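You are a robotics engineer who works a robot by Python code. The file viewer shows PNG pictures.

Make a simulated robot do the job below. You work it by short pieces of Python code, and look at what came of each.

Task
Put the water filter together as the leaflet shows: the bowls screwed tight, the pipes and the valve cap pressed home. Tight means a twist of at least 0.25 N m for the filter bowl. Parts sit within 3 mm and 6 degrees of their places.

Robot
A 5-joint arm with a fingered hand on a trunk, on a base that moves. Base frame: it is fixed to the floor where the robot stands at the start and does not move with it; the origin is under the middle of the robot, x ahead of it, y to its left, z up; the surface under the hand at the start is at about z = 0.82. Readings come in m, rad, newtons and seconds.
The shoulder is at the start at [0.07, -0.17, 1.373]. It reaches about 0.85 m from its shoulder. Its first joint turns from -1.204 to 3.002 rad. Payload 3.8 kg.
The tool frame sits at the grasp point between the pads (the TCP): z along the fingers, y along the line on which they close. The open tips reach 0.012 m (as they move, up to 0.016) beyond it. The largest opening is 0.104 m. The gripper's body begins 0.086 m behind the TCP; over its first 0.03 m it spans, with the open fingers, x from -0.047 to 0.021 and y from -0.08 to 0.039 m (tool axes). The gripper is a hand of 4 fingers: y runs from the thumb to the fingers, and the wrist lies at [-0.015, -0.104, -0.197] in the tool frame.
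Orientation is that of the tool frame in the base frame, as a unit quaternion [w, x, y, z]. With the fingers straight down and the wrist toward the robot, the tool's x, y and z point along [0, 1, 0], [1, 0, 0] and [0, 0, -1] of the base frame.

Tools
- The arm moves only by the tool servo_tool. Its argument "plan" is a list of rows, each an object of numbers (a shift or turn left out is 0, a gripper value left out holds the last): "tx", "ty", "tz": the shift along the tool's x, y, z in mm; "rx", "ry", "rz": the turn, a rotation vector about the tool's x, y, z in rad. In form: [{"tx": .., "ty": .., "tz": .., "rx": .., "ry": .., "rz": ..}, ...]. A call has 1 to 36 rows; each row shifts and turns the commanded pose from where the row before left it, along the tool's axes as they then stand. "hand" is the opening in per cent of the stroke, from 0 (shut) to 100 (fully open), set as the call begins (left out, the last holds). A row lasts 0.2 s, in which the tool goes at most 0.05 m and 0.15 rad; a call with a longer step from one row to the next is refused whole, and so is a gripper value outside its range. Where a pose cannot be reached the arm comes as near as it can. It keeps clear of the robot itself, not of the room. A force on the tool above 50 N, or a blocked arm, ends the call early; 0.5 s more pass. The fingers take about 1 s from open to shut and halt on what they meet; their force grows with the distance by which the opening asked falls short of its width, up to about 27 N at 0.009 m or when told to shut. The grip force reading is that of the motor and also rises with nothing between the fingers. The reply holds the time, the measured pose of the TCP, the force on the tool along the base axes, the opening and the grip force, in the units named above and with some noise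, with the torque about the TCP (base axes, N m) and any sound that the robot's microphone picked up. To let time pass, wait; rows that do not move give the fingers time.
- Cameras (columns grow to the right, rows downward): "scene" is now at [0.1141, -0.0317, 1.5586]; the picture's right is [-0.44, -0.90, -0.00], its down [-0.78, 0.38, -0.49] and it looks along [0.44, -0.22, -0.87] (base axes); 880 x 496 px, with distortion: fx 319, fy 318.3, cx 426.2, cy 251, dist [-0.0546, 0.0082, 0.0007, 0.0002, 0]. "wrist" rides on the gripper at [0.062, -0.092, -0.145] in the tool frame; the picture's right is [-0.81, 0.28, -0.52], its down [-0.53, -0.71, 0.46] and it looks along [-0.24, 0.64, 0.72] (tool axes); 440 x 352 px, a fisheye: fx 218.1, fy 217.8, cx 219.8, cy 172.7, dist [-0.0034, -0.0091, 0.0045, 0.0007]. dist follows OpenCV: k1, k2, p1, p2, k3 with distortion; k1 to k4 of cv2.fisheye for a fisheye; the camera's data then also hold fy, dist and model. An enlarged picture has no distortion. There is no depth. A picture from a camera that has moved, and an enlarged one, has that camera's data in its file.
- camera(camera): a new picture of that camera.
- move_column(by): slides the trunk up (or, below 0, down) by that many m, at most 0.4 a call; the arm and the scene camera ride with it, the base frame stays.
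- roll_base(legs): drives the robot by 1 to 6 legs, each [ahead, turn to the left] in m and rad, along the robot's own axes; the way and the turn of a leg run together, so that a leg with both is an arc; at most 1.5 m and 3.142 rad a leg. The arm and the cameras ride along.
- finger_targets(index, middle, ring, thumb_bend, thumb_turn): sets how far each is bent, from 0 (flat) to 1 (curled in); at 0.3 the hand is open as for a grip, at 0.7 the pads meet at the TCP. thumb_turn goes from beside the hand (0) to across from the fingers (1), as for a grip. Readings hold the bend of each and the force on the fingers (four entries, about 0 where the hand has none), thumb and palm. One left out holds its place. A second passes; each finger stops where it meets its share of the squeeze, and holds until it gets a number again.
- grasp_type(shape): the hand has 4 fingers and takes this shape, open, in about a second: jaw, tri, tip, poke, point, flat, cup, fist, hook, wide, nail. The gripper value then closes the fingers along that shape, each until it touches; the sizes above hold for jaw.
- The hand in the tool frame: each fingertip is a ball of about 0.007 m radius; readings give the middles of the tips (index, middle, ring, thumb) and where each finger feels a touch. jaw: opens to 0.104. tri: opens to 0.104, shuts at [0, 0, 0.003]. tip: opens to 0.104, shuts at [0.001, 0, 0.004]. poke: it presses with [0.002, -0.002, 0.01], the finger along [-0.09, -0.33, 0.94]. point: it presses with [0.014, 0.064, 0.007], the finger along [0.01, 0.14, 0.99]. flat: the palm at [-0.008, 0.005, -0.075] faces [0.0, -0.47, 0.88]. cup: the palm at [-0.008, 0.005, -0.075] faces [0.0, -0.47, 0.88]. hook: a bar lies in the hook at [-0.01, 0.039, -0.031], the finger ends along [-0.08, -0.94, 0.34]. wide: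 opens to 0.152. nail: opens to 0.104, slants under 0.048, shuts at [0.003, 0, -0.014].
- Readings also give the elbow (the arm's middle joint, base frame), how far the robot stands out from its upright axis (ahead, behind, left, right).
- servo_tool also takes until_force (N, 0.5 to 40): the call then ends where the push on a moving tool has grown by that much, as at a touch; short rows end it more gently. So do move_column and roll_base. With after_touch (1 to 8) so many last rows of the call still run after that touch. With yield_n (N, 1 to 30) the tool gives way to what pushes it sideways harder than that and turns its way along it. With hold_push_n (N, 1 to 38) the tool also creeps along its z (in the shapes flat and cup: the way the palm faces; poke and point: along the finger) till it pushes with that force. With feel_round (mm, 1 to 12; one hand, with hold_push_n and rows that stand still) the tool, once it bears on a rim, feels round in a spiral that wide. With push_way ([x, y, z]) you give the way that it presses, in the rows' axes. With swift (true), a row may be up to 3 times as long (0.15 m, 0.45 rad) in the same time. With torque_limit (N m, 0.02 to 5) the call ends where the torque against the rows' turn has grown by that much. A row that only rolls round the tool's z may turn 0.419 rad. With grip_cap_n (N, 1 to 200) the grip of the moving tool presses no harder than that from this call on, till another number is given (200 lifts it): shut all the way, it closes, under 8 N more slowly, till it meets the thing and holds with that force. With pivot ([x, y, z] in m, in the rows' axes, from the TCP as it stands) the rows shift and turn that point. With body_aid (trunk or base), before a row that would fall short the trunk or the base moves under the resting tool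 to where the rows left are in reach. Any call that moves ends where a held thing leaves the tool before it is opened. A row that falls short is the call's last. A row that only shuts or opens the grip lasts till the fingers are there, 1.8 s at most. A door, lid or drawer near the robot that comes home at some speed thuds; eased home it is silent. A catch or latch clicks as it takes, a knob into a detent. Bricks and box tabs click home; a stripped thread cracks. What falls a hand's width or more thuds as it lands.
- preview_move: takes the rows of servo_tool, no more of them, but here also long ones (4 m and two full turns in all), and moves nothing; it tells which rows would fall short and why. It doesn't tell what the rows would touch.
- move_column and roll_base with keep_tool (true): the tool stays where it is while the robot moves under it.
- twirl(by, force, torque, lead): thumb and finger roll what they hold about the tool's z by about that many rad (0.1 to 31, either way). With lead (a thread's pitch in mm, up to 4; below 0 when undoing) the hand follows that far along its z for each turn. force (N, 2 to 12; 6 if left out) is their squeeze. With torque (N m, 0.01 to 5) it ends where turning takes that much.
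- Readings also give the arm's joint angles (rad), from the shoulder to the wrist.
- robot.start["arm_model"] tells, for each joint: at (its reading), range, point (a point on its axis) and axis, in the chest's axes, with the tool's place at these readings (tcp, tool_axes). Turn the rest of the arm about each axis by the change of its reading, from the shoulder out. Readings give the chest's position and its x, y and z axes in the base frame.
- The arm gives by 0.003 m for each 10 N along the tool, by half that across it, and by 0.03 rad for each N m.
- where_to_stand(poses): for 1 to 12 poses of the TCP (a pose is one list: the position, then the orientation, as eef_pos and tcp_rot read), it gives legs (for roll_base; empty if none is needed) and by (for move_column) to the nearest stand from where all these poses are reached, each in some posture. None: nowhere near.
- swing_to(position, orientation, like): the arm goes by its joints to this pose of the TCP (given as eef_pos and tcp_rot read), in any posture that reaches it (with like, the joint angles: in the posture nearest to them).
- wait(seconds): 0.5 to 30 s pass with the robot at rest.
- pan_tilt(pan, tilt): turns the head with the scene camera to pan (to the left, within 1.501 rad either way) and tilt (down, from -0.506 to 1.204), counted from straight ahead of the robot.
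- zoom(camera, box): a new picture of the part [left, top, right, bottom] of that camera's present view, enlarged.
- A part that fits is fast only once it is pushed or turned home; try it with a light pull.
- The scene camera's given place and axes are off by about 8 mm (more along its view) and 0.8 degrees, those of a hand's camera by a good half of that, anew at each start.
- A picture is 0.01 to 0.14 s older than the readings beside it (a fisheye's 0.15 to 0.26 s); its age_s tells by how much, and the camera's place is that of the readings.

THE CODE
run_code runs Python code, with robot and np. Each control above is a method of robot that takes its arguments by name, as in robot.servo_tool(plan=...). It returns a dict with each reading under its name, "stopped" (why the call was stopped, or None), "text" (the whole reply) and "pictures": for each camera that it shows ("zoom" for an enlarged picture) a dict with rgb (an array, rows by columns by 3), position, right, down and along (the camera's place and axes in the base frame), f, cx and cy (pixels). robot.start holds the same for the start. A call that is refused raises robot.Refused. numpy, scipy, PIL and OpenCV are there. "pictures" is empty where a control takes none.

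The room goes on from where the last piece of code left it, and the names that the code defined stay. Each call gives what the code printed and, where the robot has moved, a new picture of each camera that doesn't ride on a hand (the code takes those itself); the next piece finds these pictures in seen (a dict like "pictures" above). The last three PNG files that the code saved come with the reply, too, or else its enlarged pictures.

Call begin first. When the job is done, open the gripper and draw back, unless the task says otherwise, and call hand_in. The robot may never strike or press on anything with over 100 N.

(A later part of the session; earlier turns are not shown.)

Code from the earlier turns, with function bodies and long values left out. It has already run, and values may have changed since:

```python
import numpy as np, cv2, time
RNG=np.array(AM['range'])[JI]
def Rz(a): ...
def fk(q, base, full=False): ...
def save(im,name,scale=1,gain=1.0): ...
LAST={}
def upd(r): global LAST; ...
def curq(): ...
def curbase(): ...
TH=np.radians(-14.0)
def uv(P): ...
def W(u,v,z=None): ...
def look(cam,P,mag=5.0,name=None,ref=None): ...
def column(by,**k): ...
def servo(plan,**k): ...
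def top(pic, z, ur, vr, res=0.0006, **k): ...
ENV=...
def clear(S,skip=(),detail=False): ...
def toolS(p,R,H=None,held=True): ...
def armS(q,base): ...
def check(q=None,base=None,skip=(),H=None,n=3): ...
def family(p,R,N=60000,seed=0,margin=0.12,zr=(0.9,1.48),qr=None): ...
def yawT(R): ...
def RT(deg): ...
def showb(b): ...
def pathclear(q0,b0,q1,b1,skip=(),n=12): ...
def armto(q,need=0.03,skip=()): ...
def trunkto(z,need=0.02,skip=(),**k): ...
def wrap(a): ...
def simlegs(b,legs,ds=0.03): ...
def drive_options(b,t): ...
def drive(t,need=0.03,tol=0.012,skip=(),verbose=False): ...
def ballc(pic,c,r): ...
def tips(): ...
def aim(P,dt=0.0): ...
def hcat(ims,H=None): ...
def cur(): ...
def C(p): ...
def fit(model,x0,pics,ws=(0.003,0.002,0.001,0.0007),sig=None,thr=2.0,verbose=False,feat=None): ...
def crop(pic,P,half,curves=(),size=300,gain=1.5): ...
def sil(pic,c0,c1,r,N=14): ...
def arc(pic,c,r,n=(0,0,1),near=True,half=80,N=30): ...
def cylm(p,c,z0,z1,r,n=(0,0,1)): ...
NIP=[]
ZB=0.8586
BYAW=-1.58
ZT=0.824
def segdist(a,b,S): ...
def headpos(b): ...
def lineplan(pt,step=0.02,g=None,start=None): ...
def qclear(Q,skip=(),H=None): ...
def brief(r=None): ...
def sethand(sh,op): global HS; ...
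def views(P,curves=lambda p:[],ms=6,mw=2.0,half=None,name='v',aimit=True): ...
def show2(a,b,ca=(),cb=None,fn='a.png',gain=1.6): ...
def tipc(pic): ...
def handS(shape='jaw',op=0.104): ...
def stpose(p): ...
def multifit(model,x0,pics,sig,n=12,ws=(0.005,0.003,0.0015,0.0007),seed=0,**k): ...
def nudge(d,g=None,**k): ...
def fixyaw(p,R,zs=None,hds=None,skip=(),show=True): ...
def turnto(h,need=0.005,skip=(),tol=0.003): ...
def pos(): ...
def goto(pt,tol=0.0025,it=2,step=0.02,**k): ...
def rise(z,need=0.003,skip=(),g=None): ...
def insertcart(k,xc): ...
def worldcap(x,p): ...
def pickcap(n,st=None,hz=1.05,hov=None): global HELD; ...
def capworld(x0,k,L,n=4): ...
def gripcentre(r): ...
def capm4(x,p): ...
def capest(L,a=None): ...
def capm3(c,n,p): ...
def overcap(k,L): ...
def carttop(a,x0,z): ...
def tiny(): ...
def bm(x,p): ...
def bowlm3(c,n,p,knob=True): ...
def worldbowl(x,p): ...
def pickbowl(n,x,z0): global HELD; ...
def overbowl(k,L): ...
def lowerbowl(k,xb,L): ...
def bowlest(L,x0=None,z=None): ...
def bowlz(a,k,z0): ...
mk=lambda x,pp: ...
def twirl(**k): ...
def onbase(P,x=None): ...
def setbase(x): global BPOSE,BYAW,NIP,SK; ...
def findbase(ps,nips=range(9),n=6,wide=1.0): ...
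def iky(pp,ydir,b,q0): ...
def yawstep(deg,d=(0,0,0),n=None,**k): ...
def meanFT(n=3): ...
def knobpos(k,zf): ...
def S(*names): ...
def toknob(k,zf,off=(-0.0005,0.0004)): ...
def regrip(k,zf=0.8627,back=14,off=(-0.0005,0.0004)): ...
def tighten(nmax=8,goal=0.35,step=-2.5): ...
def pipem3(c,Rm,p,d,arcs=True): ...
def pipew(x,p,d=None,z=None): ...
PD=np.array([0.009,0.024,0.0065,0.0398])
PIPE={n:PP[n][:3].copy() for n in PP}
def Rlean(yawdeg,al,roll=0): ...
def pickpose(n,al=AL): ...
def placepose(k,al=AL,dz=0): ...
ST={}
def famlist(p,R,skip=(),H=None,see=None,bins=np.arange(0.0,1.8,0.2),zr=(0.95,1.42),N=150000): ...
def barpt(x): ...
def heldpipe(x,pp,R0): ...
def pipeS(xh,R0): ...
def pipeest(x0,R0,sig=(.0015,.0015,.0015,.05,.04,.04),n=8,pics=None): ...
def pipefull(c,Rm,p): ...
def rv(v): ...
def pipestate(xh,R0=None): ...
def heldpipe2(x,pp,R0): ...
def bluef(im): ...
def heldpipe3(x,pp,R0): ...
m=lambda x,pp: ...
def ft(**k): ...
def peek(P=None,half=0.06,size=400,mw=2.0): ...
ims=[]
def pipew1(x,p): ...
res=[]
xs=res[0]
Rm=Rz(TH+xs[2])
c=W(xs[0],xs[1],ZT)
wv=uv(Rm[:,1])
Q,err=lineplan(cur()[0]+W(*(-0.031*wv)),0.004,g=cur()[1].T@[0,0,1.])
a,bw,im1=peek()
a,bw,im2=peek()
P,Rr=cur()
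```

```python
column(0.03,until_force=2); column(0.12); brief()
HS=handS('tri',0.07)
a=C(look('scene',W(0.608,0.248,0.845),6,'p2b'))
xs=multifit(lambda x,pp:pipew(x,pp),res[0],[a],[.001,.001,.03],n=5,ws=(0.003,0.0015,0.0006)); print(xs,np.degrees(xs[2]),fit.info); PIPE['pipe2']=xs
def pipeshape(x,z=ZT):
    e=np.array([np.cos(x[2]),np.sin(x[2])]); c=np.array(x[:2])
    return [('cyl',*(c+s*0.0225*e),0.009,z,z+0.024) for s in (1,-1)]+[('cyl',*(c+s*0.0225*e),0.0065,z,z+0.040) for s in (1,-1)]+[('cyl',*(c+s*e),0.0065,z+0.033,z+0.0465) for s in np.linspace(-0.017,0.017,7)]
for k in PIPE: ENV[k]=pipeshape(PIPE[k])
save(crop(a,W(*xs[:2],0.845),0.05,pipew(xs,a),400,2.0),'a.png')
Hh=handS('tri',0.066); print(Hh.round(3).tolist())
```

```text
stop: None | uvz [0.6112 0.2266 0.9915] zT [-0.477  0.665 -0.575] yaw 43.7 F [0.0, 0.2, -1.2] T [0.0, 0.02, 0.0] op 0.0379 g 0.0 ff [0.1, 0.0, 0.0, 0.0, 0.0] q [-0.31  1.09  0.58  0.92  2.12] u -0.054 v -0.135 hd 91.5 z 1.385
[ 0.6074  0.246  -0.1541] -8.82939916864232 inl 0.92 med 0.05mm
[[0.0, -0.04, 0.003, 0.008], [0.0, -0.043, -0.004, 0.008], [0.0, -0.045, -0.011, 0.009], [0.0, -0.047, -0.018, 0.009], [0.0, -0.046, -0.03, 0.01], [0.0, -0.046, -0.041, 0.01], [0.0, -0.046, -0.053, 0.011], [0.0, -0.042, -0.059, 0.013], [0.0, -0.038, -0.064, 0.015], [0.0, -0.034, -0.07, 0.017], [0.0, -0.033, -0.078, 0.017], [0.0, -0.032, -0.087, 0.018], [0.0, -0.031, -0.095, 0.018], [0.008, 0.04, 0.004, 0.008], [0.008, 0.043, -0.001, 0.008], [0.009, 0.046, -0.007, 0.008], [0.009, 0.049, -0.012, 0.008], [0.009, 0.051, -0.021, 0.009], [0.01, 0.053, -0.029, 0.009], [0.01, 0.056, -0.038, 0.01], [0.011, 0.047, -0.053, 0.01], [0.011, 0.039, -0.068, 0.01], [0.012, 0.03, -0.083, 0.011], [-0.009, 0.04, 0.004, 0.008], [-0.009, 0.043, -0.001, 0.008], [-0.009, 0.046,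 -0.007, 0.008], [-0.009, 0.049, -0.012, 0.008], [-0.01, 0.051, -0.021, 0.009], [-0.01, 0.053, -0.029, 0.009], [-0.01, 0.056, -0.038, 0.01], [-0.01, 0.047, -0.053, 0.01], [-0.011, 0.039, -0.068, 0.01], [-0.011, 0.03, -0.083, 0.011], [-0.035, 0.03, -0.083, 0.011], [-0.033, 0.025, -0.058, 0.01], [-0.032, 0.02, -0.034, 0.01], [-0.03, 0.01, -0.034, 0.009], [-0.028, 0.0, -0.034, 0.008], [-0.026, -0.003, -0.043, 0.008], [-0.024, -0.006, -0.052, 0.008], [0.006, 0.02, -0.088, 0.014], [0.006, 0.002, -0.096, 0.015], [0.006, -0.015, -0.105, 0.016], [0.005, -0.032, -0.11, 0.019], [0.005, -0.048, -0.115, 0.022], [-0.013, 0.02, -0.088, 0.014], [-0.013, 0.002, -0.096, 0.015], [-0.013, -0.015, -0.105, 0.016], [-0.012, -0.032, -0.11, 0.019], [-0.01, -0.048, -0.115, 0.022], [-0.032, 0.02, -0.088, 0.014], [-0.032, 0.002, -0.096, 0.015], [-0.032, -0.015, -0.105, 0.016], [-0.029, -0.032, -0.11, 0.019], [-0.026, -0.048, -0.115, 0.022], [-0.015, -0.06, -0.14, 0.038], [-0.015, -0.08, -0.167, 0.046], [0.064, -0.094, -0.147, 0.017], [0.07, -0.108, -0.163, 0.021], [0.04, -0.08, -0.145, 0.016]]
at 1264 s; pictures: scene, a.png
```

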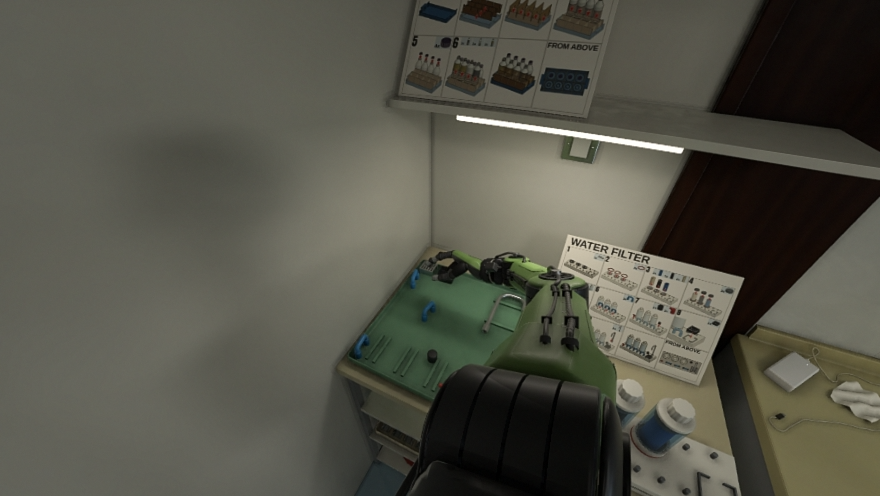

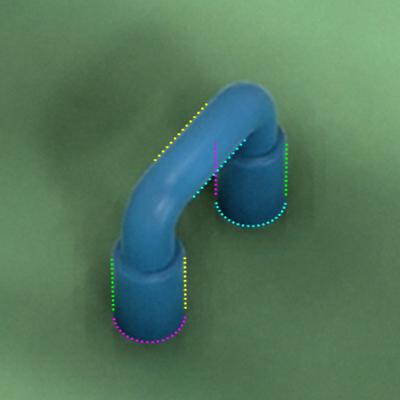

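```python
def Rside(yawdeg,lam):
    """closing line toward yaw; the top of the hand leans toward the tool's -x by lam deg"""
    return RT(yawdeg)@rv([0,np.radians(lam),0])
R=Rside(0,20); print('z',uv(R[:,2]),'x',uv(R[:,0]))
NG=0.016
H=handS('tri',0.069)
def pick3(n,lam):
    x=PIPE[n]; R=Rside(np.degrees(x[2]),lam); return W(x[0],x[1],ZT+NG)-R@[0,0,0.0035],R
def place3(k,lam,yaw=-90,dz=0):
    c=(NIP[k]+NIP[k+1])/2; R=Rside(BYAW+yaw,lam); return W(*c,ZB+NG+dz)-R@[0,0,0.0035],R
for n in PIPE:
    for lam in (0,10,15,20,25,30):
        p,R=pick3(n,lam); print(n,lam,clear(toolS(p,R,H,held=False),(n,'table'),3))
for k in (1,3,5):
    for lam in (0,10,20,30):
        p,R=place3(k,lam); print(k,lam,clear(toolS(p,R,H,held=False),('fbase',),3))
tiny()
```

```text
z [-0.      0.342  -0.9397] x [0.     0.9397 0.342 ]
pipe1 0 [('wallL', -0.0268), ('grate', -0.0046), ('trayrim', 0.0019)]
pipe1 10 [('grate', -0.0065), ('trayrim', 0.0025), ('wallL', 0.0025)]
pipe1 15 [('grate', -0.0074), ('trayrim', 0.0029), ('wallL', 0.0154)]
pipe1 20 [('grate', -0.0078), ('trayrim', 0.0034), ('wallL', 0.0155)]
pipe1 25 [('grate', -0.008), ('trayrim', 0.004), ('drip', 0.015)]
pipe1 30 [('grate', -0.0082), ('trayrim', 0.0046), ('drip', 0.0118)]
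pipe2 0 [('wallL', 0.0393), ('rails', 0.0752), ('drip', 0.0868)]
pipe2 10 [('wallL', 0.0689), ('rails', 0.0746), ('drip', 0.088)]
pipe2 15 [('rails', 0.0741), ('wallL', 0.0842), ('drip', 0.0885)]
pipe2 20 [('rails', 0.0737), ('drip', 0.0889), ('valve', 0.0915)]
pipe2 25 [('rails', 0.0732), ('valve', 0.0858), ('drip', 0.0892)]
pipe2 30 [('rails', 0.0726), ('valve', 0.0791), ('drip', 0.0895)]
pipe3 0 [('wallL', -0.047), ('trayrim', -0.0031), ('rails', 0.0099)]
pipe3 10 [('wallL', -0.0171), ('trayrim', -0.0031), ('rails', 0.0094)]
pipe3 15 [('trayrim', -0.0031), ('wallL', -0.0017), ('rails', 0.0093)]
pipe3 20 [('trayrim', -0.0031), ('rails', 0.0094), ('wallL', 0.0136)]
pipe3 25 [('trayrim', -0.0032), ('rails', 0.0094), ('wallL', 0.0138)]
pipe3 30 [('trayrim', -0.0032), ('rails', 0.0089), ('wallL', 0.0141)]
1 0 [('nips', 0.0068), ('bowl1', 0.0134), ('bowl3', 0.0184)]
1 10 [('nips', 0.0068), ('bowl3', 0.024), ('ringC', 0.0265)]
1 20 [('nips', 0.0068), ('bowl3', 0.0243), ('ringC', 0.0273)]
1 30 [('nips', 0.0068), ('bowl3', 0.0248), ('ringC', 0.0283)]
3 0 [('nips', 0.0068), ('bowl1', 0.0082), ('bowl3', 0.0134)]
3 10 [('nips', 0.0068), ('bowl1', 0.0241), ('bowl2', 0.0241)]
3 20 [('nips', 0.0068), ('bowl2', 0.0243), ('ringB', 0.0273)]
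3 30 [('nips', 0.0068), ('bowl2', 0.0249), ('ringB', 0.0284)]
5 0 [('frame', 0.0012), ('nips', 0.0068), ('bowl3', 0.0083)]
5 10 [('frame', 0.0004), ('nips', 0.0068), ('bowl3', 0.0242)]
5 20 [('frame', -0.0006), ('nips', 0.0068), ('bowl2', 0.0322)]
5 30 [('frame', -0.0013), ('nips', 0.0068), ('bowl2', 0.0323)]
at 1264 s; pictures: a.png
```

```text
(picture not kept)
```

```python
LAM=10; NG=0.017
p,R=pick3('pipe2',LAM); print('pick'); SP=famlist(p,R,('pipe2',),H,p,bins=np.arange(-0.4,1.8,0.3))
for k in (5,3,1):
    p,R=place3(k,LAM); print('place',k); ST[k]=famlist(p,R,(),H,p-[0,0,0.01],bins=np.arange(-0.4,1.8,0.3),zr=(0.9,1.42))
    p,R=place3(k,-LAM,90); print('place +90',k,clear(toolS(p,R,H,held=False),('fbase',),3)); ST[(k,90)]=famlist(p,R,(),H,p-[0,0,0.01],bins=np.arange(-0.4,1.8,0.3),zr=(0.9,1.42))
tiny()
```

```text
pick
0 sc 3.06 [ 0.74  0.5   1.14 -1.37  0.89] u -0.161 v 0.008 hd 52.9 z 1.164 ('elbow', 0.0835) vis 0.003
1 sc 3.27 [ 1.05  0.7   0.72 -1.29  0.83] u -0.218 v -0.066 hd 65.9 z 1.084 ('elbow', 0.0963) vis 0.002
2 sc 3.16 [ 1.14  0.81  0.72 -1.39  0.8 ] u -0.218 v -0.087 hd 71.8 z 1.023 ('trayrim', 0.0774) vis -0.002
3 sc 2.78 [ 1.18  1.11  0.56 -1.37  0.87] u -0.181 v -0.204 hd 93.6 z 0.994 ('elbow', 0.0838) vis -0.012
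4 sc 2.33 [ 1.37  1.4   0.38 -1.28  0.6 ] u -0.240 v -0.094 hd 98.8 z 0.950 ('elbow', 0.0978) vis -0.018
place 5
0 sc 2.24 [ 0.61  0.49  0.56 -1.78  2.75] u -0.141 v -0.753 hd 85.7 z 1.410 ('bowl3', 0.0651) vis -0.023
1 sc 2.62 [ 0.07  0.65  1.32 -1.56  2.06] u -0.202 v -0.093 hd 28.4 z 1.399 ('bowl3', 0.0651) vis -0.021
2 sc 2.56 [ 0.55  0.8   0.7  -1.54  2.  ] u -0.382 v -0.252 hd 49.9 z 1.312 ('bowl3', 0.0651) vis -0.026
3 sc 2.37 [ 0.87  1.12  0.72 -1.68  1.51] u -0.404 v -0.063 hd 43.9 z 1.082 ('bowl3', 0.0652) vis -0.029
4 sc 2.25 [ 1.01  1.44  0.59 -1.69  1.3 ] u -0.394 v -0.027 hd 54.3 z 0.973 ('bowl3', 0.0652) vis -0.039
place +90 5 [('frame', 0.003), ('nips', 0.0071), ('bowl2', 0.0111)]
0 sc 2.85 [ 1.18 -0.1   0.66 -1.18 -0.35] u 0.001 v -1.075 hd 66.6 z 1.127 ('bowl2', 0.1084) vis 0.010
1 sc 2.88 [ 1.2  -0.07  0.66 -1.2  -0.32] u 0.011 v -1.088 hd 69.6 z 1.118 ('bowl2', 0.1084) vis 0.011
place 3
0 sc 2.24 [ 0.61  0.49  0.56 -1.78  2.75] u -0.137 v -0.663 hd 85.7 z 1.410 ('bowl1', 0.065) vis -0.023
1 sc 2.53 [ 0.35  0.71  0.96 -1.48  1.95] u -0.299 v -0.021 hd 34.2 z 1.360 ('bowl1', 0.065) vis -0.024
2 sc 2.55 [ 0.55  0.8   0.7  -1.54  2.  ] u -0.379 v -0.162 hd 49.9 z 1.312 ('bowl1', 0.065) vis -0.026
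3 sc 2.31 [ 0.9   1.25  0.61 -1.69  1.53] u -0.428 v -0.041 hd 54.7 z 1.055 ('bowl1', 0.0651) vis -0.038
4 sc 2.22 [ 0.96  1.41  0.58 -1.73  1.43] u -0.421 v -0.026 hd 59.6 z 0.993 ('bowl1', 0.0651) vis -0.037
place +90 3 [('nips', 0.0071), ('bowl3', 0.011), ('bowl2', 0.0138)]
0 sc 2.32 [ 1.18 -0.1   0.66 -1.18 -0.35] u 0.005 v -0.985 hd 66.6 z 1.127 ('bowl2', 0.0541) vis 0.010
1 sc 2.34 [ 1.2  -0.07  0.66 -1.2  -0.32] u 0.015 v -0.998 hd 69.6 z 1.118 ('bowl2', 0.0541) vis 0.011
place 1
0 sc 2.41 [ 0.61  0.49  0.56 -1.78  2.75] u -0.134 v -0.573 hd 85.7 z 1.410 ('bowl1', 0.0734) vis -0.023
1 sc 2.67 [ 0.49  0.73  0.78 -1.62  2.15] u -0.350 v -0.166 hd 55.0 z 1.343 ('bowl1', 0.0734) vis -0.027
2 sc 2.72 [ 0.55  0.8   0.7  -1.54  2.  ] u -0.376 v -0.072 hd 49.9 z 1.312 ('bowl1', 0.0734) vis -0.026
3 sc 2.41 [ 0.82  1.12  0.66 -1.73  1.71] u -0.432 v -0.049 hd 56.7 z 1.113 ('bowl1', 0.0734) vis -0.037
4 sc 2.30 [ 0.93  1.43  0.52 -1.78  1.58] u -0.440 v -0.077 hd 71.4 z 1.004 ('bowl1', 0.0734) vis -0.049
place +90 1 [('nips', 0.0071), ('bowl1', 0.011), ('bowl3', 0.0138)]
0 sc 2.10 [ 1.18 -0.1   0.66 -1.18 -0.35] u 0.008 v -0.895 hd 66.6 z 1.127 ('bowl2', 0.0441) vis 0.010
1 sc 2.11 [ 1.19 -0.09  0.66 -1.19 -0.34] u 0.012 v -0.900 hd 67.8 z 1.124 ('bowl2', 0.0441) vis 0.011
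at 1264 s; pictures: a.png
```

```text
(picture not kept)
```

```python
def visib2(q,b,P):
    A,p,R=armS(q,b); A[:6,3]=np.linspace(0.07,0.052,6); A[6:,3]=np.linspace(0.052,0.04,6)
    T=toolS(p,R,held=False)[-20:]
    return min(segdist(headpos(b),np.array(x),np.vstack([A,T])) for x in np.atleast_2d(P))
def famlist(p,R,skip=(),see=None,bins=np.arange(-0.4,2.6,0.3),zr=(0.9,1.44),N=400000,nb=250,qr=([-1.0,-0.28,0.35],[1.7,2.45,2.4])):
    F=family(p,R,zr=zr,N=N,qr=qr); out=[]
    for a_,b_ in zip(bins[:-1],bins[1:]):
        G=F[(F[:,1]>=a_)&(F[:,1]<b_)][:nb]; L=[]
        for x in G:
            q,b=x[:5],x[5:]; ac=clear(armS(q,b)[0],skip,1)[0]; U=uv(b[:2]); jm=min((q-RNG[:,0]).min(),(RNG[:,1]-q).min(),q[2]-0.3)
            v=visib2(q,b,see) if see is not None else 0
            L.append((min(ac[1],0.06)*20+min(jm,0.4)*2+min(0.04-U[1],0.05)*5+min(0.015-U[0],0.05)*5+np.clip(v,-0.05,0.03)*25,q,b,ac,v))
        if L:
            L.sort(key=lambda x:-x[0]); sc,q,b,ac,v=L[0]; print(len(out),'sc %.2f'%sc,q.round(2),showb(b),ac,'vis %.3f'%v); out.append(L[0])
    return out
HS=H
for k in (5,1):
    see=[W(*NIP[k],0.871),W(*NIP[k+1],0.871)]
    p,R=place3(k,LAM); print('place',k); ST[k]=famlist(p,R,(),see)
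    p,R=place3(k,-LAM,90); print('place +90',k); ST[(k,90)]=famlist(p,R,(),see)
tiny()
```

```text
place 5
0 sc 1.69 [ 0.5   0.47  0.66 -1.75  2.72] u -0.156 v -0.691 hd 80.8 z 1.439 ('bowl3', 0.0651) vis -0.021
1 sc 2.02 [ 0.06  0.66  1.42 -1.6   1.99] u -0.180 v -0.058 hd 23.2 z 1.378 ('bowl3', 0.0651) vis -0.019
2 sc 1.75 [ 0.55  0.81  0.7  -1.49  1.95] u -0.378 v -0.200 hd 45.9 z 1.312 ('bowl3', 0.0652) vis -0.030
3 sc 1.61 [ 0.89  1.12  0.79 -1.72  1.44] u -0.385 v -0.027 hd 40.2 z 1.059 ('bowl3', 0.0652) vis -0.027
4 sc 1.49 [ 1.02  1.53  0.58 -1.73  1.3 ] u -0.397 v -0.056 hd 59.7 z 0.946 ('bowl3', 0.0652) vis -0.031
5 sc 1.32 [ 1.07  1.7   0.53 -1.71  1.17] u -0.366 v -0.011 hd 63.2 z 0.903 ('bowl3', 0.0652) vis -0.034
place +90 5
0 sc 2.43 [ 1.11 -0.11  0.61 -1.06 -0.36] u -0.001 v -1.067 hd 65.8 z 1.184 ('bowl2', 0.1084) vis 0.013
1 sc 2.44 [ 1.1  -0.06  0.74 -1.18 -0.33] u 0.015 v -1.081 hd 70.3 z 1.156 ('bowl2', 0.1084) vis 0.012
2 sc 2.26 [ 1.7   0.45  0.37 -1.4  -0.37] u 0.004 v -1.150 hd 96.3 z 0.901 ('counter', 0.0754) vis 0.024
3 sc 2.57 [-0.76  0.78  1.84 -0.5   0.69] u -0.007 v -0.650 hd 89.6 z 1.440 ('bowl2', 0.1084) vis 0.009
4 sc 2.23 [-0.8   1.08  1.1  -0.03  1.37] u -0.122 v -0.864 hd 118.1 z 1.432 ('bowl2', 0.1084) vis -0.007
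5 sc 2.64 [-0.88  1.32  1.2   0.07  1.41] u -0.207 v -0.786 hd 102.2 z 1.370 ('bowl2', 0.1084) vis 0.016
6 sc 2.95 [-0.9   1.67  1.23  0.37  1.34] u -0.316 v -0.571 hd 71.7 z 1.274 ('bowl2', 0.1084) vis 0.041
7 sc 3.09 [-0.83  2.    1.89 -0.06  1.42] u -0.188 v -0.533 hd 52.8 z 1.226 ('bowl2', 0.1084) vis 0.032
8 sc 3.24 [-0.76  2.17  2.03 -0.1   1.52] u -0.157 v -0.524 hd 46.7 z 1.180 ('bowl2', 0.1084) vis 0.033
place 1
0 sc 1.69 [ 0.5   0.47  0.66 -1.75  2.72] u -0.149 v -0.511 hd 80.8 z 1.439 ('bowl1', 0.0734) vis -0.021
1 sc 1.89 [ 0.2   0.65  1.14 -1.61  2.15] u -0.261 v -0.028 hd 40.3 z 1.395 ('bowl1', 0.0734) vis -0.024
2 sc 1.75 [ 0.55  0.81  0.7  -1.49  1.95] u -0.371 v -0.020 hd 45.9 z 1.312 ('bowl1', 0.0734) vis -0.030
3 sc 1.45 [ 0.88  1.24  0.6  -1.73  1.61] u -0.436 v -0.021 hd 59.7 z 1.064 ('bowl1', 0.0734) vis -0.033
4 sc 1.24 [ 0.97  1.49  0.64 -1.86  1.45] u -0.418 v -0.002 hd 66.5 z 0.953 ('bowl1', 0.0734) vis -0.029
5 sc 0.95 [ 0.93  1.73  0.37 -1.84  1.57] u -0.420 v -0.185 hd 91.4 z 0.930 ('bowl1', 0.0734) vis -0.035
place +90 1
0 sc 2.08 [ 1.11 -0.11  0.61 -1.06 -0.36] u 0.006 v -0.887 hd 65.8 z 1.184 ('bowl2', 0.0441) vis 0.013
1 sc 2.09 [ 1.13 -0.08  0.72 -1.19 -0.34] u 0.014 v -0.896 hd 68.3 z 1.144 ('bowl2', 0.0441) vis 0.012
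2 sc 1.89 [ 1.7   0.45  0.37 -1.4  -0.37] u 0.011 v -0.971 hd 96.3 z 0.901 ('bowl2', 0.043) vis 0.024
3 sc 2.22 [-0.76  0.78  1.84 -0.5   0.69] u -0.000 v -0.470 hd 89.6 z 1.440 ('bowl2', 0.0442) vis 0.009
4 sc 1.91 [-0.8   1.08  1.1  -0.03  1.37] u -0.115 v -0.684 hd 118.1 z 1.432 ('bowl2', 0.0442) vis -0.007
5 sc 2.32 [-0.88  1.32  1.2   0.07  1.41] u -0.200 v -0.607 hd 102.2 z 1.370 ('bowl2', 0.0442) vis 0.016
6 sc 2.63 [-0.9   1.67  1.23  0.37  1.34] u -0.309 v -0.391 hd 71.7 z 1.274 ('bowl2', 0.0442) vis 0.041
7 sc 2.77 [-0.83  2.    1.89 -0.06  1.42] u -0.181 v -0.353 hd 52.8 z 1.226 ('bowl2', 0.0442) vis 0.032
8 sc 2.92 [-0.76  2.17  2.03 -0.1   1.52] u -0.151 v -0.344 hd 46.7 z 1.180 ('bowl2', 0.0442) vis 0.033
at 1264 s; pictures: a.png
```

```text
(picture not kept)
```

```python
LAM=-10; n='pipe2'
p,R=pick3(n,LAM); print(clear(toolS(p,R,H,held=False),(n,'table'),3))
see=[W(*PIPE[n][:2],0.83)]
SP=famlist(p,R,(n,),see,bins=np.arange(-0.4,1.8,0.2),zr=(0.9,1.3)); tiny()
```

```text
[('wallL', 0.0118), ('rails', 0.076), ('pipe1', 0.0828)]
0 sc 2.26 [ 0.55  0.77  1.1  -1.59  1.  ] u -0.116 v -0.050 hd 74.7 z 1.203 ('wallL', 0.0521) vis -0.003
1 sc 2.09 [ 0.83  0.95  0.74 -1.47  0.8 ] u -0.192 v -0.053 hd 80.1 z 1.118 ('wallL', 0.0521) vis -0.010
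2 sc 2.10 [ 0.93  1.01  0.81 -1.58  0.68] u -0.207 v -0.017 hd 78.4 z 1.047 ('wallL', 0.0522) vis -0.010
3 sc 1.77 [ 1.06  1.21  0.73 -1.62  0.55] u -0.220 v -0.007 hd 85.7 z 0.969 ('wallL', 0.0522) vis -0.022
4 sc 1.50 [ 1.12  1.4   0.64 -1.62  0.48] u -0.217 v -0.012 hd 94.6 z 0.925 ('wallL', 0.0522) vis -0.029
at 1264 s; pictures: a.png
```

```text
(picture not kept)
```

```python
open('/workdir/lib39.py','w').write('''
def arrive(q,b,p,R,up,skip=(),hz=1.11,need=0.02,low=0.004,zs=None):
    """to stand b, then heading and posture for pose p,R; ends with the TCP up above p (by the trunk)"""
    g=R.T@[0,0,1.]
    travel2(q,b,skip,hz,need)
    for i in range(2):
        q1,b1=fixyaw(p,R,zs=b[3] if zs is None else zs,skip=skip,show=(i==1))
        if abs(wrap(b1[2]-curbase()[2]))>0.004: turnto(b1[2],skip=skip,need=low)
    goto(np.r_[p[:2],p[2]+curbase()[3]-b1[3]],g=g,tol=0.0015,skip=skip,need=low)
    trunkto(curbase()[3]+p[2]+up-cur()[0][2],need=low,skip=skip); brief()
def travel2(q,b,skip=(),hz=1.11,need=0.02):
    z=fk(q,b)[0][2]; b1=np.array(b,float); b1[3]=min(1.47,b[3]+hz-z)
    b0=curbase(); q0=curq()
    def drv(qq,bb,zz):
        bb=bb.copy(); bb[3]=zz; best=-9
        for o in drive_options(bb,b1)[:8]:
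            mm=min(min(c['hand'][0][1],c['arm'][0][1],c['body'][0][1]+0.01) for c in (check(qq,x,skip,n=1) for x in simlegs(bb,o,0.05)))
            best=max(best,mm)
            if mm>=need: break
        return best
    bz=b0.copy(); bz[3]=b1[3]; bh=b0.copy(); bh[3]=max(b0[3],b1[3])
    m1=min(pathclear(q0,b0,q0,bh,skip)[0]+0.015,pathclear(q0,bh,q,bh,skip)[0]); m1=min(m1,drv(q,b0,bh[3])) if m1>=need else m1
    if m1>=need:
        trunkto(bh[3],need=0.002,skip=skip); armto(q,need,skip); drive(b1,need=need,skip=skip); return
    be=b1.copy(); be[3]=bh[3]
    m2=min(pathclear(q0,b0,q0,bh,skip)[0]+0.015,drv(q0,b0,bh[3]),pathclear(q0,be,q,be,skip)[0])
    if m2>=need:
        trunkto(bh[3],need=0.002,skip=skip); drive(b1,need=need,skip=skip); armto(q,need,skip); return
    raise RuntimeError('travel2: %.3f %.3f'%(m1,m2))
''')
exec(open('/workdir/lib39.py').read())
sethand('tri',0.071); H=HS
sc,q,b,_,_=SP[0]
print(pathclear(curq(),curbase(),q,curbase()))
arrive(q,b,p,R,0.06,skip=(),need=0.01); aim(p); tiny()
```

```text
(-0.0697, ('hand', 'wallL', 1.0))
fixyaw [ 0.54  0.77  1.12 -1.6   1.  ] u -0.115 v -0.046 hd 74.2 z 1.203 err 0.0000 {'hand': [('pipe2', 0.0035), ('wallL', 0.0118)], 'arm': [('wallL', 0.0521), ('elbow', 0.1037)], 'body': [('wallL', 0.1381)]}
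stop: None | uvz [0.6059 0.2461 0.9053] zT [-0.022 -0.17  -0.985] yaw -8.0 F [0.5, 0.5, -0.8] T [0.0, 0.01, 0.03] op 0.071 g 0.0 ff [0.0, 0.0, 0.0, 0.0, 0.0] q [ 0.54  0.76  1.13 -1.6   0.99] u -0.117 v -0.048 hd 74.1 z 1.263
at 1287 s; pictures: scene, a.png
```

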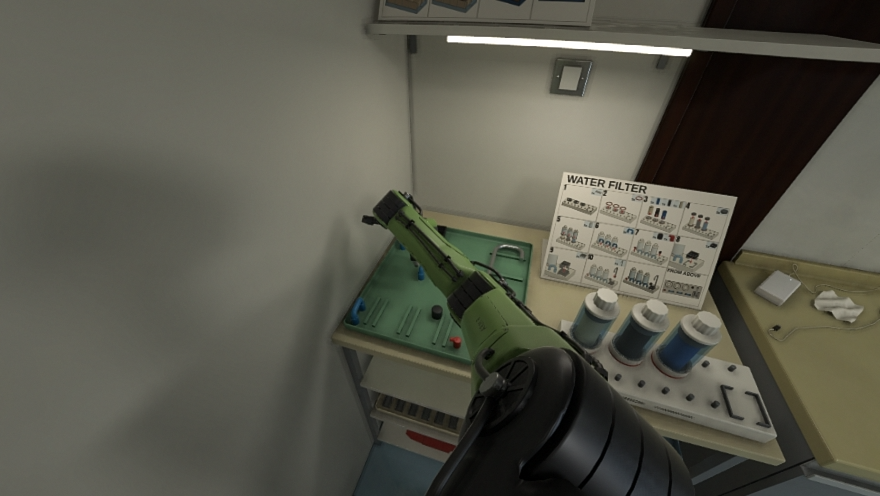

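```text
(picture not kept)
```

```python
column(p[2]+0.02-cur()[0][2],until_force=2.5); brief()
a,bw=views(p,ms=6,mw=2.0,aimit=False)
xw=multifit(lambda x,pp:pipew(x,pp),PIPE[n],[bw],[.001,.001,.03],n=5,ws=(0.003,0.0015,0.0007),feat=bluef); print('wrist',(xw-PIPE[n])*[1e3,1e3,57.3],fit.info)
im1=hcat([crop(a,p,0.07,pipew(PIPE[n],a)+tipc(a),420,2.2),crop(bw,p,0.07,pipew(xw,bw)+tipc(bw),420,2.0)])
column(p[2]-cur()[0][2],until_force=2.5); brief()
a,bw=views(p,ms=6,mw=2.0,aimit=False)
xw=multifit(lambda x,pp:pipew(x,pp),PIPE[n],[bw],[.001,.001,.03],n=5,ws=(0.003,0.0015,0.0007),feat=bluef); print('wrist',(xw-PIPE[n])*[1e3,1e3,57.3],fit.info)
P,Rc=cur(); 
for xx in (PIPE[n],xw):
    e=Rz(TH+xx[2])[:,0]; print([Rc.T@(W(*xx[:2],ZT+NG)+s*0.0225*e-P) for s in (1,-1)])
print(LAST['fingertips'])
save(np.vstack([im1,hcat([crop(a,p,0.07,pipew(PIPE[n],a)+tipc(a),420,2.2),crop(bw,p,0.07,pipew(xw,bw)+tipc(bw),420,2.0)])]),'a.png')
```

```text
stop: None | uvz [0.6081 0.2467 0.8625] zT [-0.019 -0.17  -0.985] yaw -8.0 F [0.3, -0.7, 0.4] T [-0.03, 0.01, 0.0] op 0.071 g 0.0 ff [0.0, 0.0, 0.0, 0.1, 0.0] q [ 0.54  0.76  1.13 -1.6   0.99] u -0.116 v -0.045 hd 74.1 z 1.224
wrist [ 3.843  -1.0896  0.2947] inl 0.85 med 0.14mm
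stop: None | uvz [0.6083 0.2483 0.8461] zT [-0.019 -0.17  -0.985] yaw -8.0 F [-0.4, 0.3, -0.9] T [0.03, 0.02, -0.01] op 0.071 g 0.1 ff [0.1, 0.0, 0.1, 0.1, 0.0] q [ 0.55  0.76  1.13 -1.6   0.99] u -0.115 v -0.046 hd 74.1 z 1.203
wrist [ 3.5569 -0.3219  0.4808] inl 0.77 med 0.16mm
[array([-0.0018,  0.022 ,  0.0056]), array([-0.0012, -0.023 ,  0.0053])]
[array([-0.0015,  0.0255,  0.0056]), array([-0.0012, -0.0195,  0.0053])]
[[0.0086, 0.0433, 0.0044], [-0.0095, 0.0423, 0.0036], [-0.0246, -0.0074, -0.056], [0.0006, -0.0435, 0.0033]]
at 1292 s; pictures: scene, a.png
```

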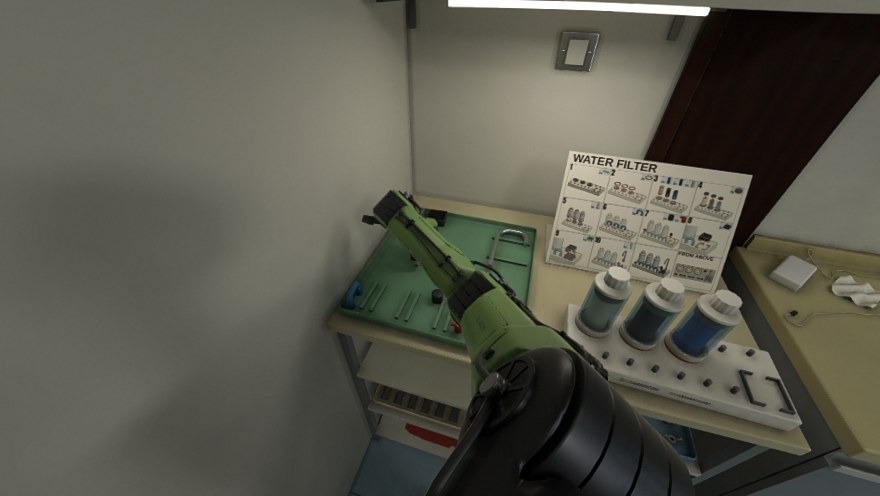

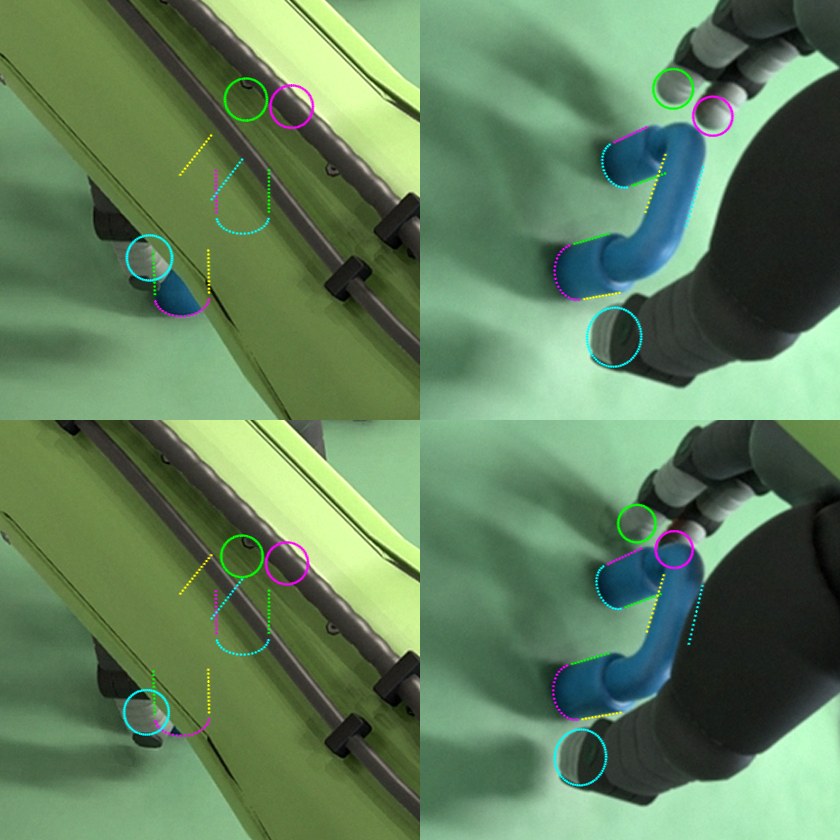

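```python
xz=multifit(lambda x,pp:pipew(x[:3],pp,z=x[3]),np.r_[xw,ZT],[bw],[.001,.001,.03,.002],n=5,ws=(0.002,0.001,0.0006),feat=bluef); print('wrist, z free',xz,fit.info)
nudge(uv(Rc@[-0.0013,0.0015,0])*[1,1,0])
servo([{}]*7,hand=0,grip_cap_n=5); brief(); print(LAST['fingertips'])
servo([{}]*4,hand=0,grip_cap_n=10); brief(); print(LAST['fingertips'])
RP0=cur()[1].T@Rz(TH+PIPE[n][2])
def heldpipe4(x,pp,R0):
    P,Rr=stpose(pp); Rm=Rr@R0@rv(x[3:]); return pipem3(P+Rr@x[:3]-Rm[:,2]*NG,Rm,pp,PD)
def pipeest(x0,pics=None,n=4,sig=(.001,.001,.001,.03,.02,.02)):
    P=cur()[0]; pics=[C(look('wrist',P,2.2))] if pics is None else pics
    m=lambda x,pp:heldpipe4(x,pp,RP0)
    xh=multifit(m,x0,pics,sig,n=n,ws=(0.003,0.0015,0.0006),feat=bluef); print('in hand',(xh[:3]*1000).round(1),np.degrees(xh[3:]).round(1),fit.info)
    return xh,hcat([crop(pp,P,0.055,m(xh,pp),400,2.0) for pp in pics])
xh,im0=pipeest(np.r_[0,0,0.004,0,0,0]); ims=[im0]
column(0.004)
for i in range(2):
    upd(robot.wait(seconds=3 if i==0 else 12)); brief(); xh,im=pipeest(xh); ims.append(im)
save(hcat(ims),'a.png')
```

```text
wrist, z free [ 0.6107  0.2461 -0.1499  0.8246] inl 0.76 med 0.16mm
stop: None | uvz [0.608  0.2449 0.8462] zT [-0.021 -0.169 -0.985] yaw -8.4 F [-0.1, -0.05, 0.45] T [0.05, -0.01, 0.02] op 0.0562 g 5.2 ff [2.6, 1.5, 0.0, 0.0, 4.2] q [ 0.55  0.77  1.12 -1.6   1.  ] u -0.115 v -0.046 hd 74.1 z 1.203
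    touch [[0.0073, 0.0305, 0.0049], [-0.0048, 0.0295, 0.0023], None, [0.0006, -0.0302, 0.0028]]
[[0.0088, 0.0352, 0.0042], [-0.0088, 0.0338, 0.0046], [-0.0251, -0.005, -0.0638], [0.0005, -0.0357, 0.0038]]
stop: None | uvz [0.608  0.2449 0.846 ] zT [-0.02  -0.17  -0.985] yaw -8.4 F [0.02, -0.1, 0.49] T [0.01, -0.04, 0.01] op 0.0532 g 9.5 ff [4.8, 3.9, 0.0, 0.1, 9.4] q [ 0.55  0.77  1.12 -1.6   1.  ] u -0.115 v -0.046 hd 74.1 z 1.203
    touch [[0.0058, 0.0311, 0.0047], [-0.0058, 0.0285, 0.0038], None, [0.001, -0.0303, 0.0035]]
[[0.0088, 0.0352, 0.0042], [-0.0089, 0.0337, 0.0043], [-0.0253, -0.0042, -0.065], [-0.0007, -0.0354, 0.0038]]
in hand [2.1 1.8 3.8] [-1.  -0.3  0. ] inl 0.73 med 0.09mm
stop: None | uvz [0.6085 0.2451 0.8489] zT [-0.02  -0.17  -0.985] yaw -8.4 F [0.03, -0.11, -0.17] T [-0.04, -0.02, -0.02] op 0.0531 g 10.0 ff [4.8, 3.9, 0.0, 0.1, 9.4] q [ 0.55  0.77  1.12 -1.6   1.  ] u -0.115 v -0.046 hd 74.1 z 1.208
    touch [[0.0055, 0.031, 0.0052], [-0.0055, 0.0294, 0.0037], None, [0.0011, -0.0307, 0.0033]]
in hand [2.  1.3 1.3] [-0.7  0.1 -0.2] inl 0.74 med 0.12mm
stop: None | uvz [0.6085 0.2451 0.849 ] zT [-0.02  -0.17  -0.985] yaw -8.4 F [0.07, -0.02, -0.14] T [-0.02, -0.01, -0.02] op 0.0531 g 9.7 ff [5.8, 4.7, 0.1, 0.1, 9.5] q [ 0.55  0.77  1.12 -1.6   1.  ] u -0.115 v -0.046 hd 74.1 z 1.208
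    touch [[0.0055, 0.0302, 0.0035], [-0.0049, 0.0295, 0.0039], None, [0.0011, -0.0314, 0.0027]]
in hand [1.5 1.6 2.8] [ 0.4 -0.2  0.1] inl 0.72 med 0.10mm
at 1312 s; pictures: scene, a.png
```

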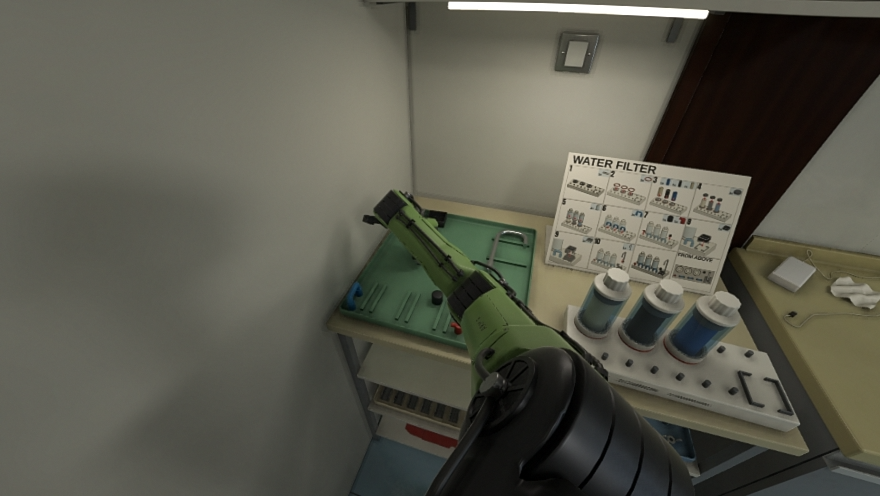

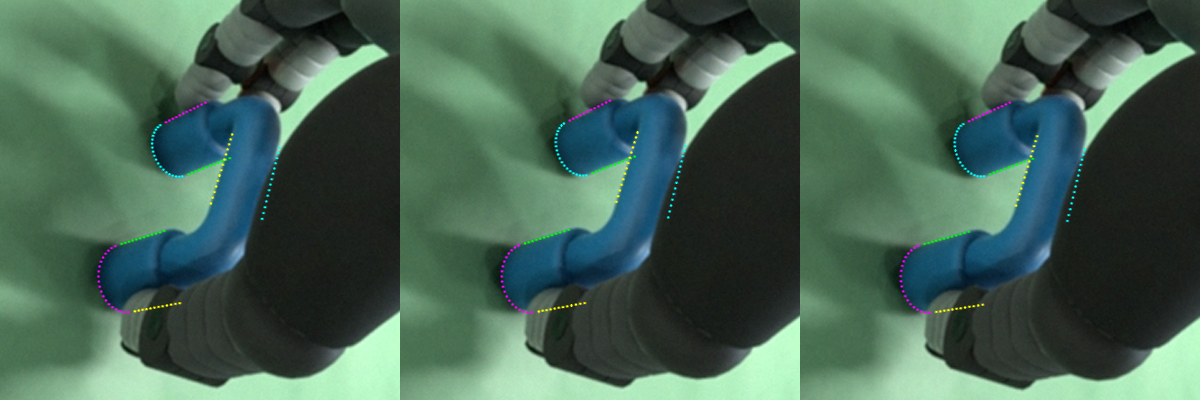

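```python
def pipeS4(xh,R0):
    Rm=R0@rv(xh[3:]); e,nn=Rm[:,0],Rm[:,2]; c=xh[:3]-nn*NG
    return np.array([(*(c+s*0.0225*e+nn*h),0.009) for s in (1,-1) for h in (0.009,0.02,0.035)])
del ENV['pipe2']; HELD=pipeS4(np.r_[0.0005,0,0.004,0,0,0],RP0); HS=handS('tri',0.056)
column(0.03)
def seat(k): return np.r_[(NIP[k]+NIP[k+1])/2,np.radians(BYAW+90)]
p,R=place3(3,LAM,90)
for kk in (1,5):
    ENV['tmp']=pipeshape(seat(kk),ZB); print(kk,[[c for c in clear(toolS(p,R,handS('tri',op),held=False),(),12) if c[0]=='tmp'] for op in (0.056,0.066)]); del ENV['tmp']
k=1; p,R=place3(k,LAM,90); see=[W(*NIP[k],0.871),W(*NIP[k+1],0.871)]
SP=famlist(p,R,(),see,bins=np.arange(1.3,2.45,0.15),zr=(0.9,1.30))
tiny()
```

```text
1 [[('tmp', 0.0055)], [('tmp', 0.0023)]]
5 [[('tmp', 0.0095)], [('tmp', 0.0057)]]
0 sc 2.55 [-0.9   1.45  0.84  0.54  1.41] u -0.333 v -0.504 hd 92.5 z 1.291 ('bowl2', 0.0442) vis 0.027
1 sc 2.63 [-0.91  1.6   0.59  0.98  1.31] u -0.406 v -0.300 hd 75.1 z 1.194 ('bowl2', 0.0442) vis 0.036
2 sc 2.64 [-0.9   1.74  1.73 -0.1   1.38] u -0.190 v -0.437 hd 69.4 z 1.287 ('bowl2', 0.0442) vis 0.032
3 sc 2.70 [-0.87  1.88  1.59  0.14  1.4 ] u -0.249 v -0.378 hd 60.6 z 1.244 ('bowl2', 0.0442) vis 0.037
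4 sc 2.81 [-0.81  2.04  1.09  0.79  1.41] u -0.359 v -0.230 hd 48.8 z 1.115 ('bowl2', 0.0442) vis 0.052
5 sc 2.93 [-0.75  2.14  1.17  0.86  1.38] u -0.332 v -0.153 hd 38.4 z 1.076 ('bowl2', 0.0442) vis 0.054
6 sc 2.86 [-0.75  2.2   1.59  0.32  1.58] u -0.266 v -0.353 hd 49.1 z 1.133 ('bowl2', 0.0442) vis 0.046
at 1313 s; pictures: scene, a.png
```

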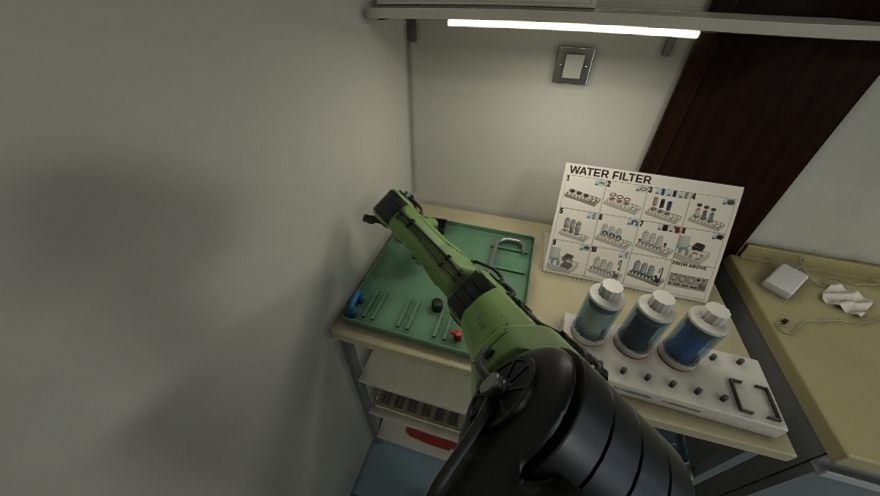

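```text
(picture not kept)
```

```python
rise(1.08)
a=C(look('scene',W(0.41,-0.47,0.86),6,'frame1'))
im=top(a,ZB+0.006,(0.36,0.51),(-0.535,-0.40)); save(cv2.resize(im,None,fx=2.5,fy=2.5,interpolation=cv2.INTER_CUBIC),'a.png'); save(a['rgb'],'b.png')
k=5; p,R=place3(k,LAM,90); see=[W(*NIP[k],0.871),W(*NIP[k+1],0.871)]
SP=famlist(p,R,(),see,bins=np.arange(1.6,2.3,0.15),zr=(0.9,1.30))
```

```text
0 sc 2.96 [-0.9   1.74  1.73 -0.1   1.38] u -0.196 v -0.617 hd 69.4 z 1.287 ('bowl2', 0.1084) vis 0.032
1 sc 3.01 [-0.87  1.88  1.59  0.14  1.4 ] u -0.256 v -0.558 hd 60.6 z 1.244 ('bowl2', 0.1084) vis 0.037
2 sc 3.13 [-0.81  2.04  1.09  0.79  1.41] u -0.366 v -0.410 hd 48.8 z 1.115 ('bowl2', 0.1084) vis 0.052
3 sc 3.25 [-0.75  2.14  1.17  0.86  1.38] u -0.338 v -0.333 hd 38.4 z 1.076 ('bowl2', 0.1084) vis 0.054
at 1316 s; pictures: scene, a.png, b.png
```

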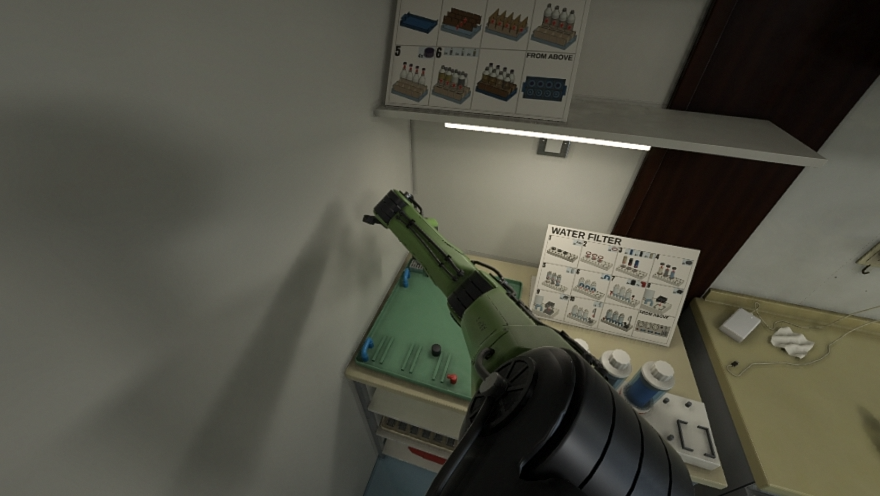

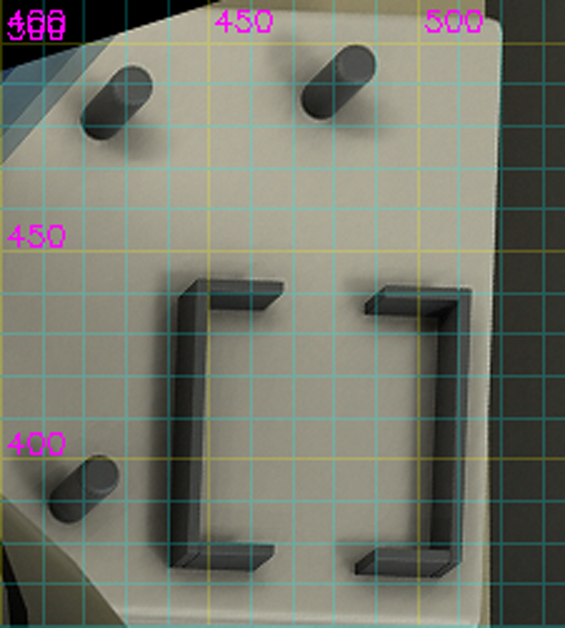

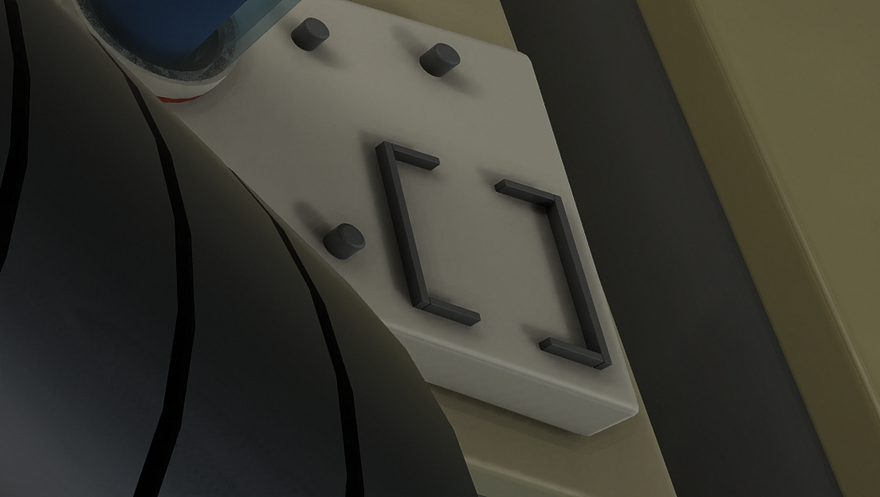

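```python
ENV['frame']=[('box',0.374,0.443,-0.512,-0.4455,ZB,ZB+0.0062)]
sc,q,b,_,_=SP[2]; q0=curq()
turnto(curbase()[2]-0.12,need=0.008)
b1=b.copy(); b1[3]=curbase()[3]
drive(b1,need=0.025); brief()
for t in np.linspace(0,1,7):
    qq=curq()*(1-t)+q*t; print(round(t,2),uv(fk(qq,curbase())[0]),check(qq,curbase(),n=1))
tiny()
```

```text
stop: None | uvz [ 0.4123 -0.4516  1.0812] zT [-0.094 -0.147 -0.985] yaw -33.7 F [0.7, -0.9, 0.1] T [-0.02, -0.04, -0.04] op 0.0532 g 10.2 ff [5.2, 4.8, 0.0, 0.0, 9.5] q [ 0.55  0.77  1.13 -1.6   1.  ] u -0.365 v -0.407 hd 48.8 z 1.438
    touch [[0.0063, 0.0305, 0.0054], [-0.0045, 0.0288, 0.0025], None, [0.0021, -0.03, 0.0031]]
0.0 [ 0.4136 -0.4501  1.0827] {'hand': [('bowl2', 0.1001)], 'arm': [('bowl2', 0.2327), ('bowl3', 0.2513)], 'body': [('table', 0.4034)]}
0.17 [ 0.4796 -0.5597  1.111 ] {'hand': [('bowl2', 0.1823)], 'arm': [('bowl2', 0.2385), ('cap1', 0.27)], 'body': [('table', 0.4034)]}
0.33 [ 0.5269 -0.6124  1.1752] {'hand': [('shelf', 0.2148)], 'arm': [('bowl2', 0.287), ('cap1', 0.3153)], 'body': [('table', 0.4034)]}
0.5 [ 0.5501 -0.5967  1.2369] {'hand': [('shelf', 0.1672)], 'arm': [('shelf', 0.3275), ('bowl2', 0.3391)], 'body': [('table', 0.4034)]}
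0.67 [ 0.5392 -0.5305  1.2632] {'hand': [('shelf', 0.165)], 'arm': [('shelf', 0.3172), ('bowl2', 0.3731)], 'body': [('table', 0.4034)]}
0.83 [ 0.4863 -0.4508  1.2454] {'hand': [('shelf', 0.2219)], 'arm': [('shelf', 0.3014), ('bowl2', 0.3799)], 'body': [('table', 0.4034)]}
1.0 [ 0.3936 -0.393   1.2023] {'hand': [('bowl2', 0.1776)], 'arm': [('shelf', 0.2917), ('bowl2', 0.358)], 'body': [('table', 0.4034)]}
at 1323 s; pictures: scene, a.png
```

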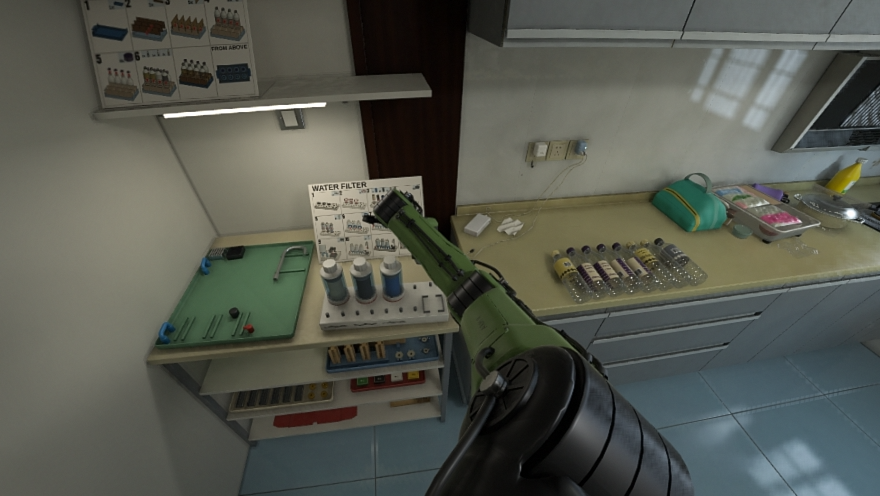

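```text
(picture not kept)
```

```python
ENV['cabinet']=[('box',0.55,1.0,-4.0,-0.58,1.45,2.4)]
armto(q,0.05); brief()
arrive(q,b,p,R,0.035,need=0.02); aim(p)
a,bw=views(p+[0,0,0.01],ms=6,mw=1.7,aimit=False)
show2(a,bw,[c for j in (4,5,6) for c in cylm(a,W(*NIP[j]),ZB,0.8713,0.00485)]+heldpipe4(xh,a,RP0),[c for j in (4,5,6) for c in cylm(bw,W(*NIP[j]),ZB,0.8713,0.00485)]+heldpipe4(xh,bw,RP0))
```

```text
Traceback (most recent call last):
  File "code189", line 2, in <module>
    armto(q,0.05); brief()
    ~~~~~^^^^^^^^
Refused: it found no way there; nothing moved
at 1323 s; pictures: scene
```

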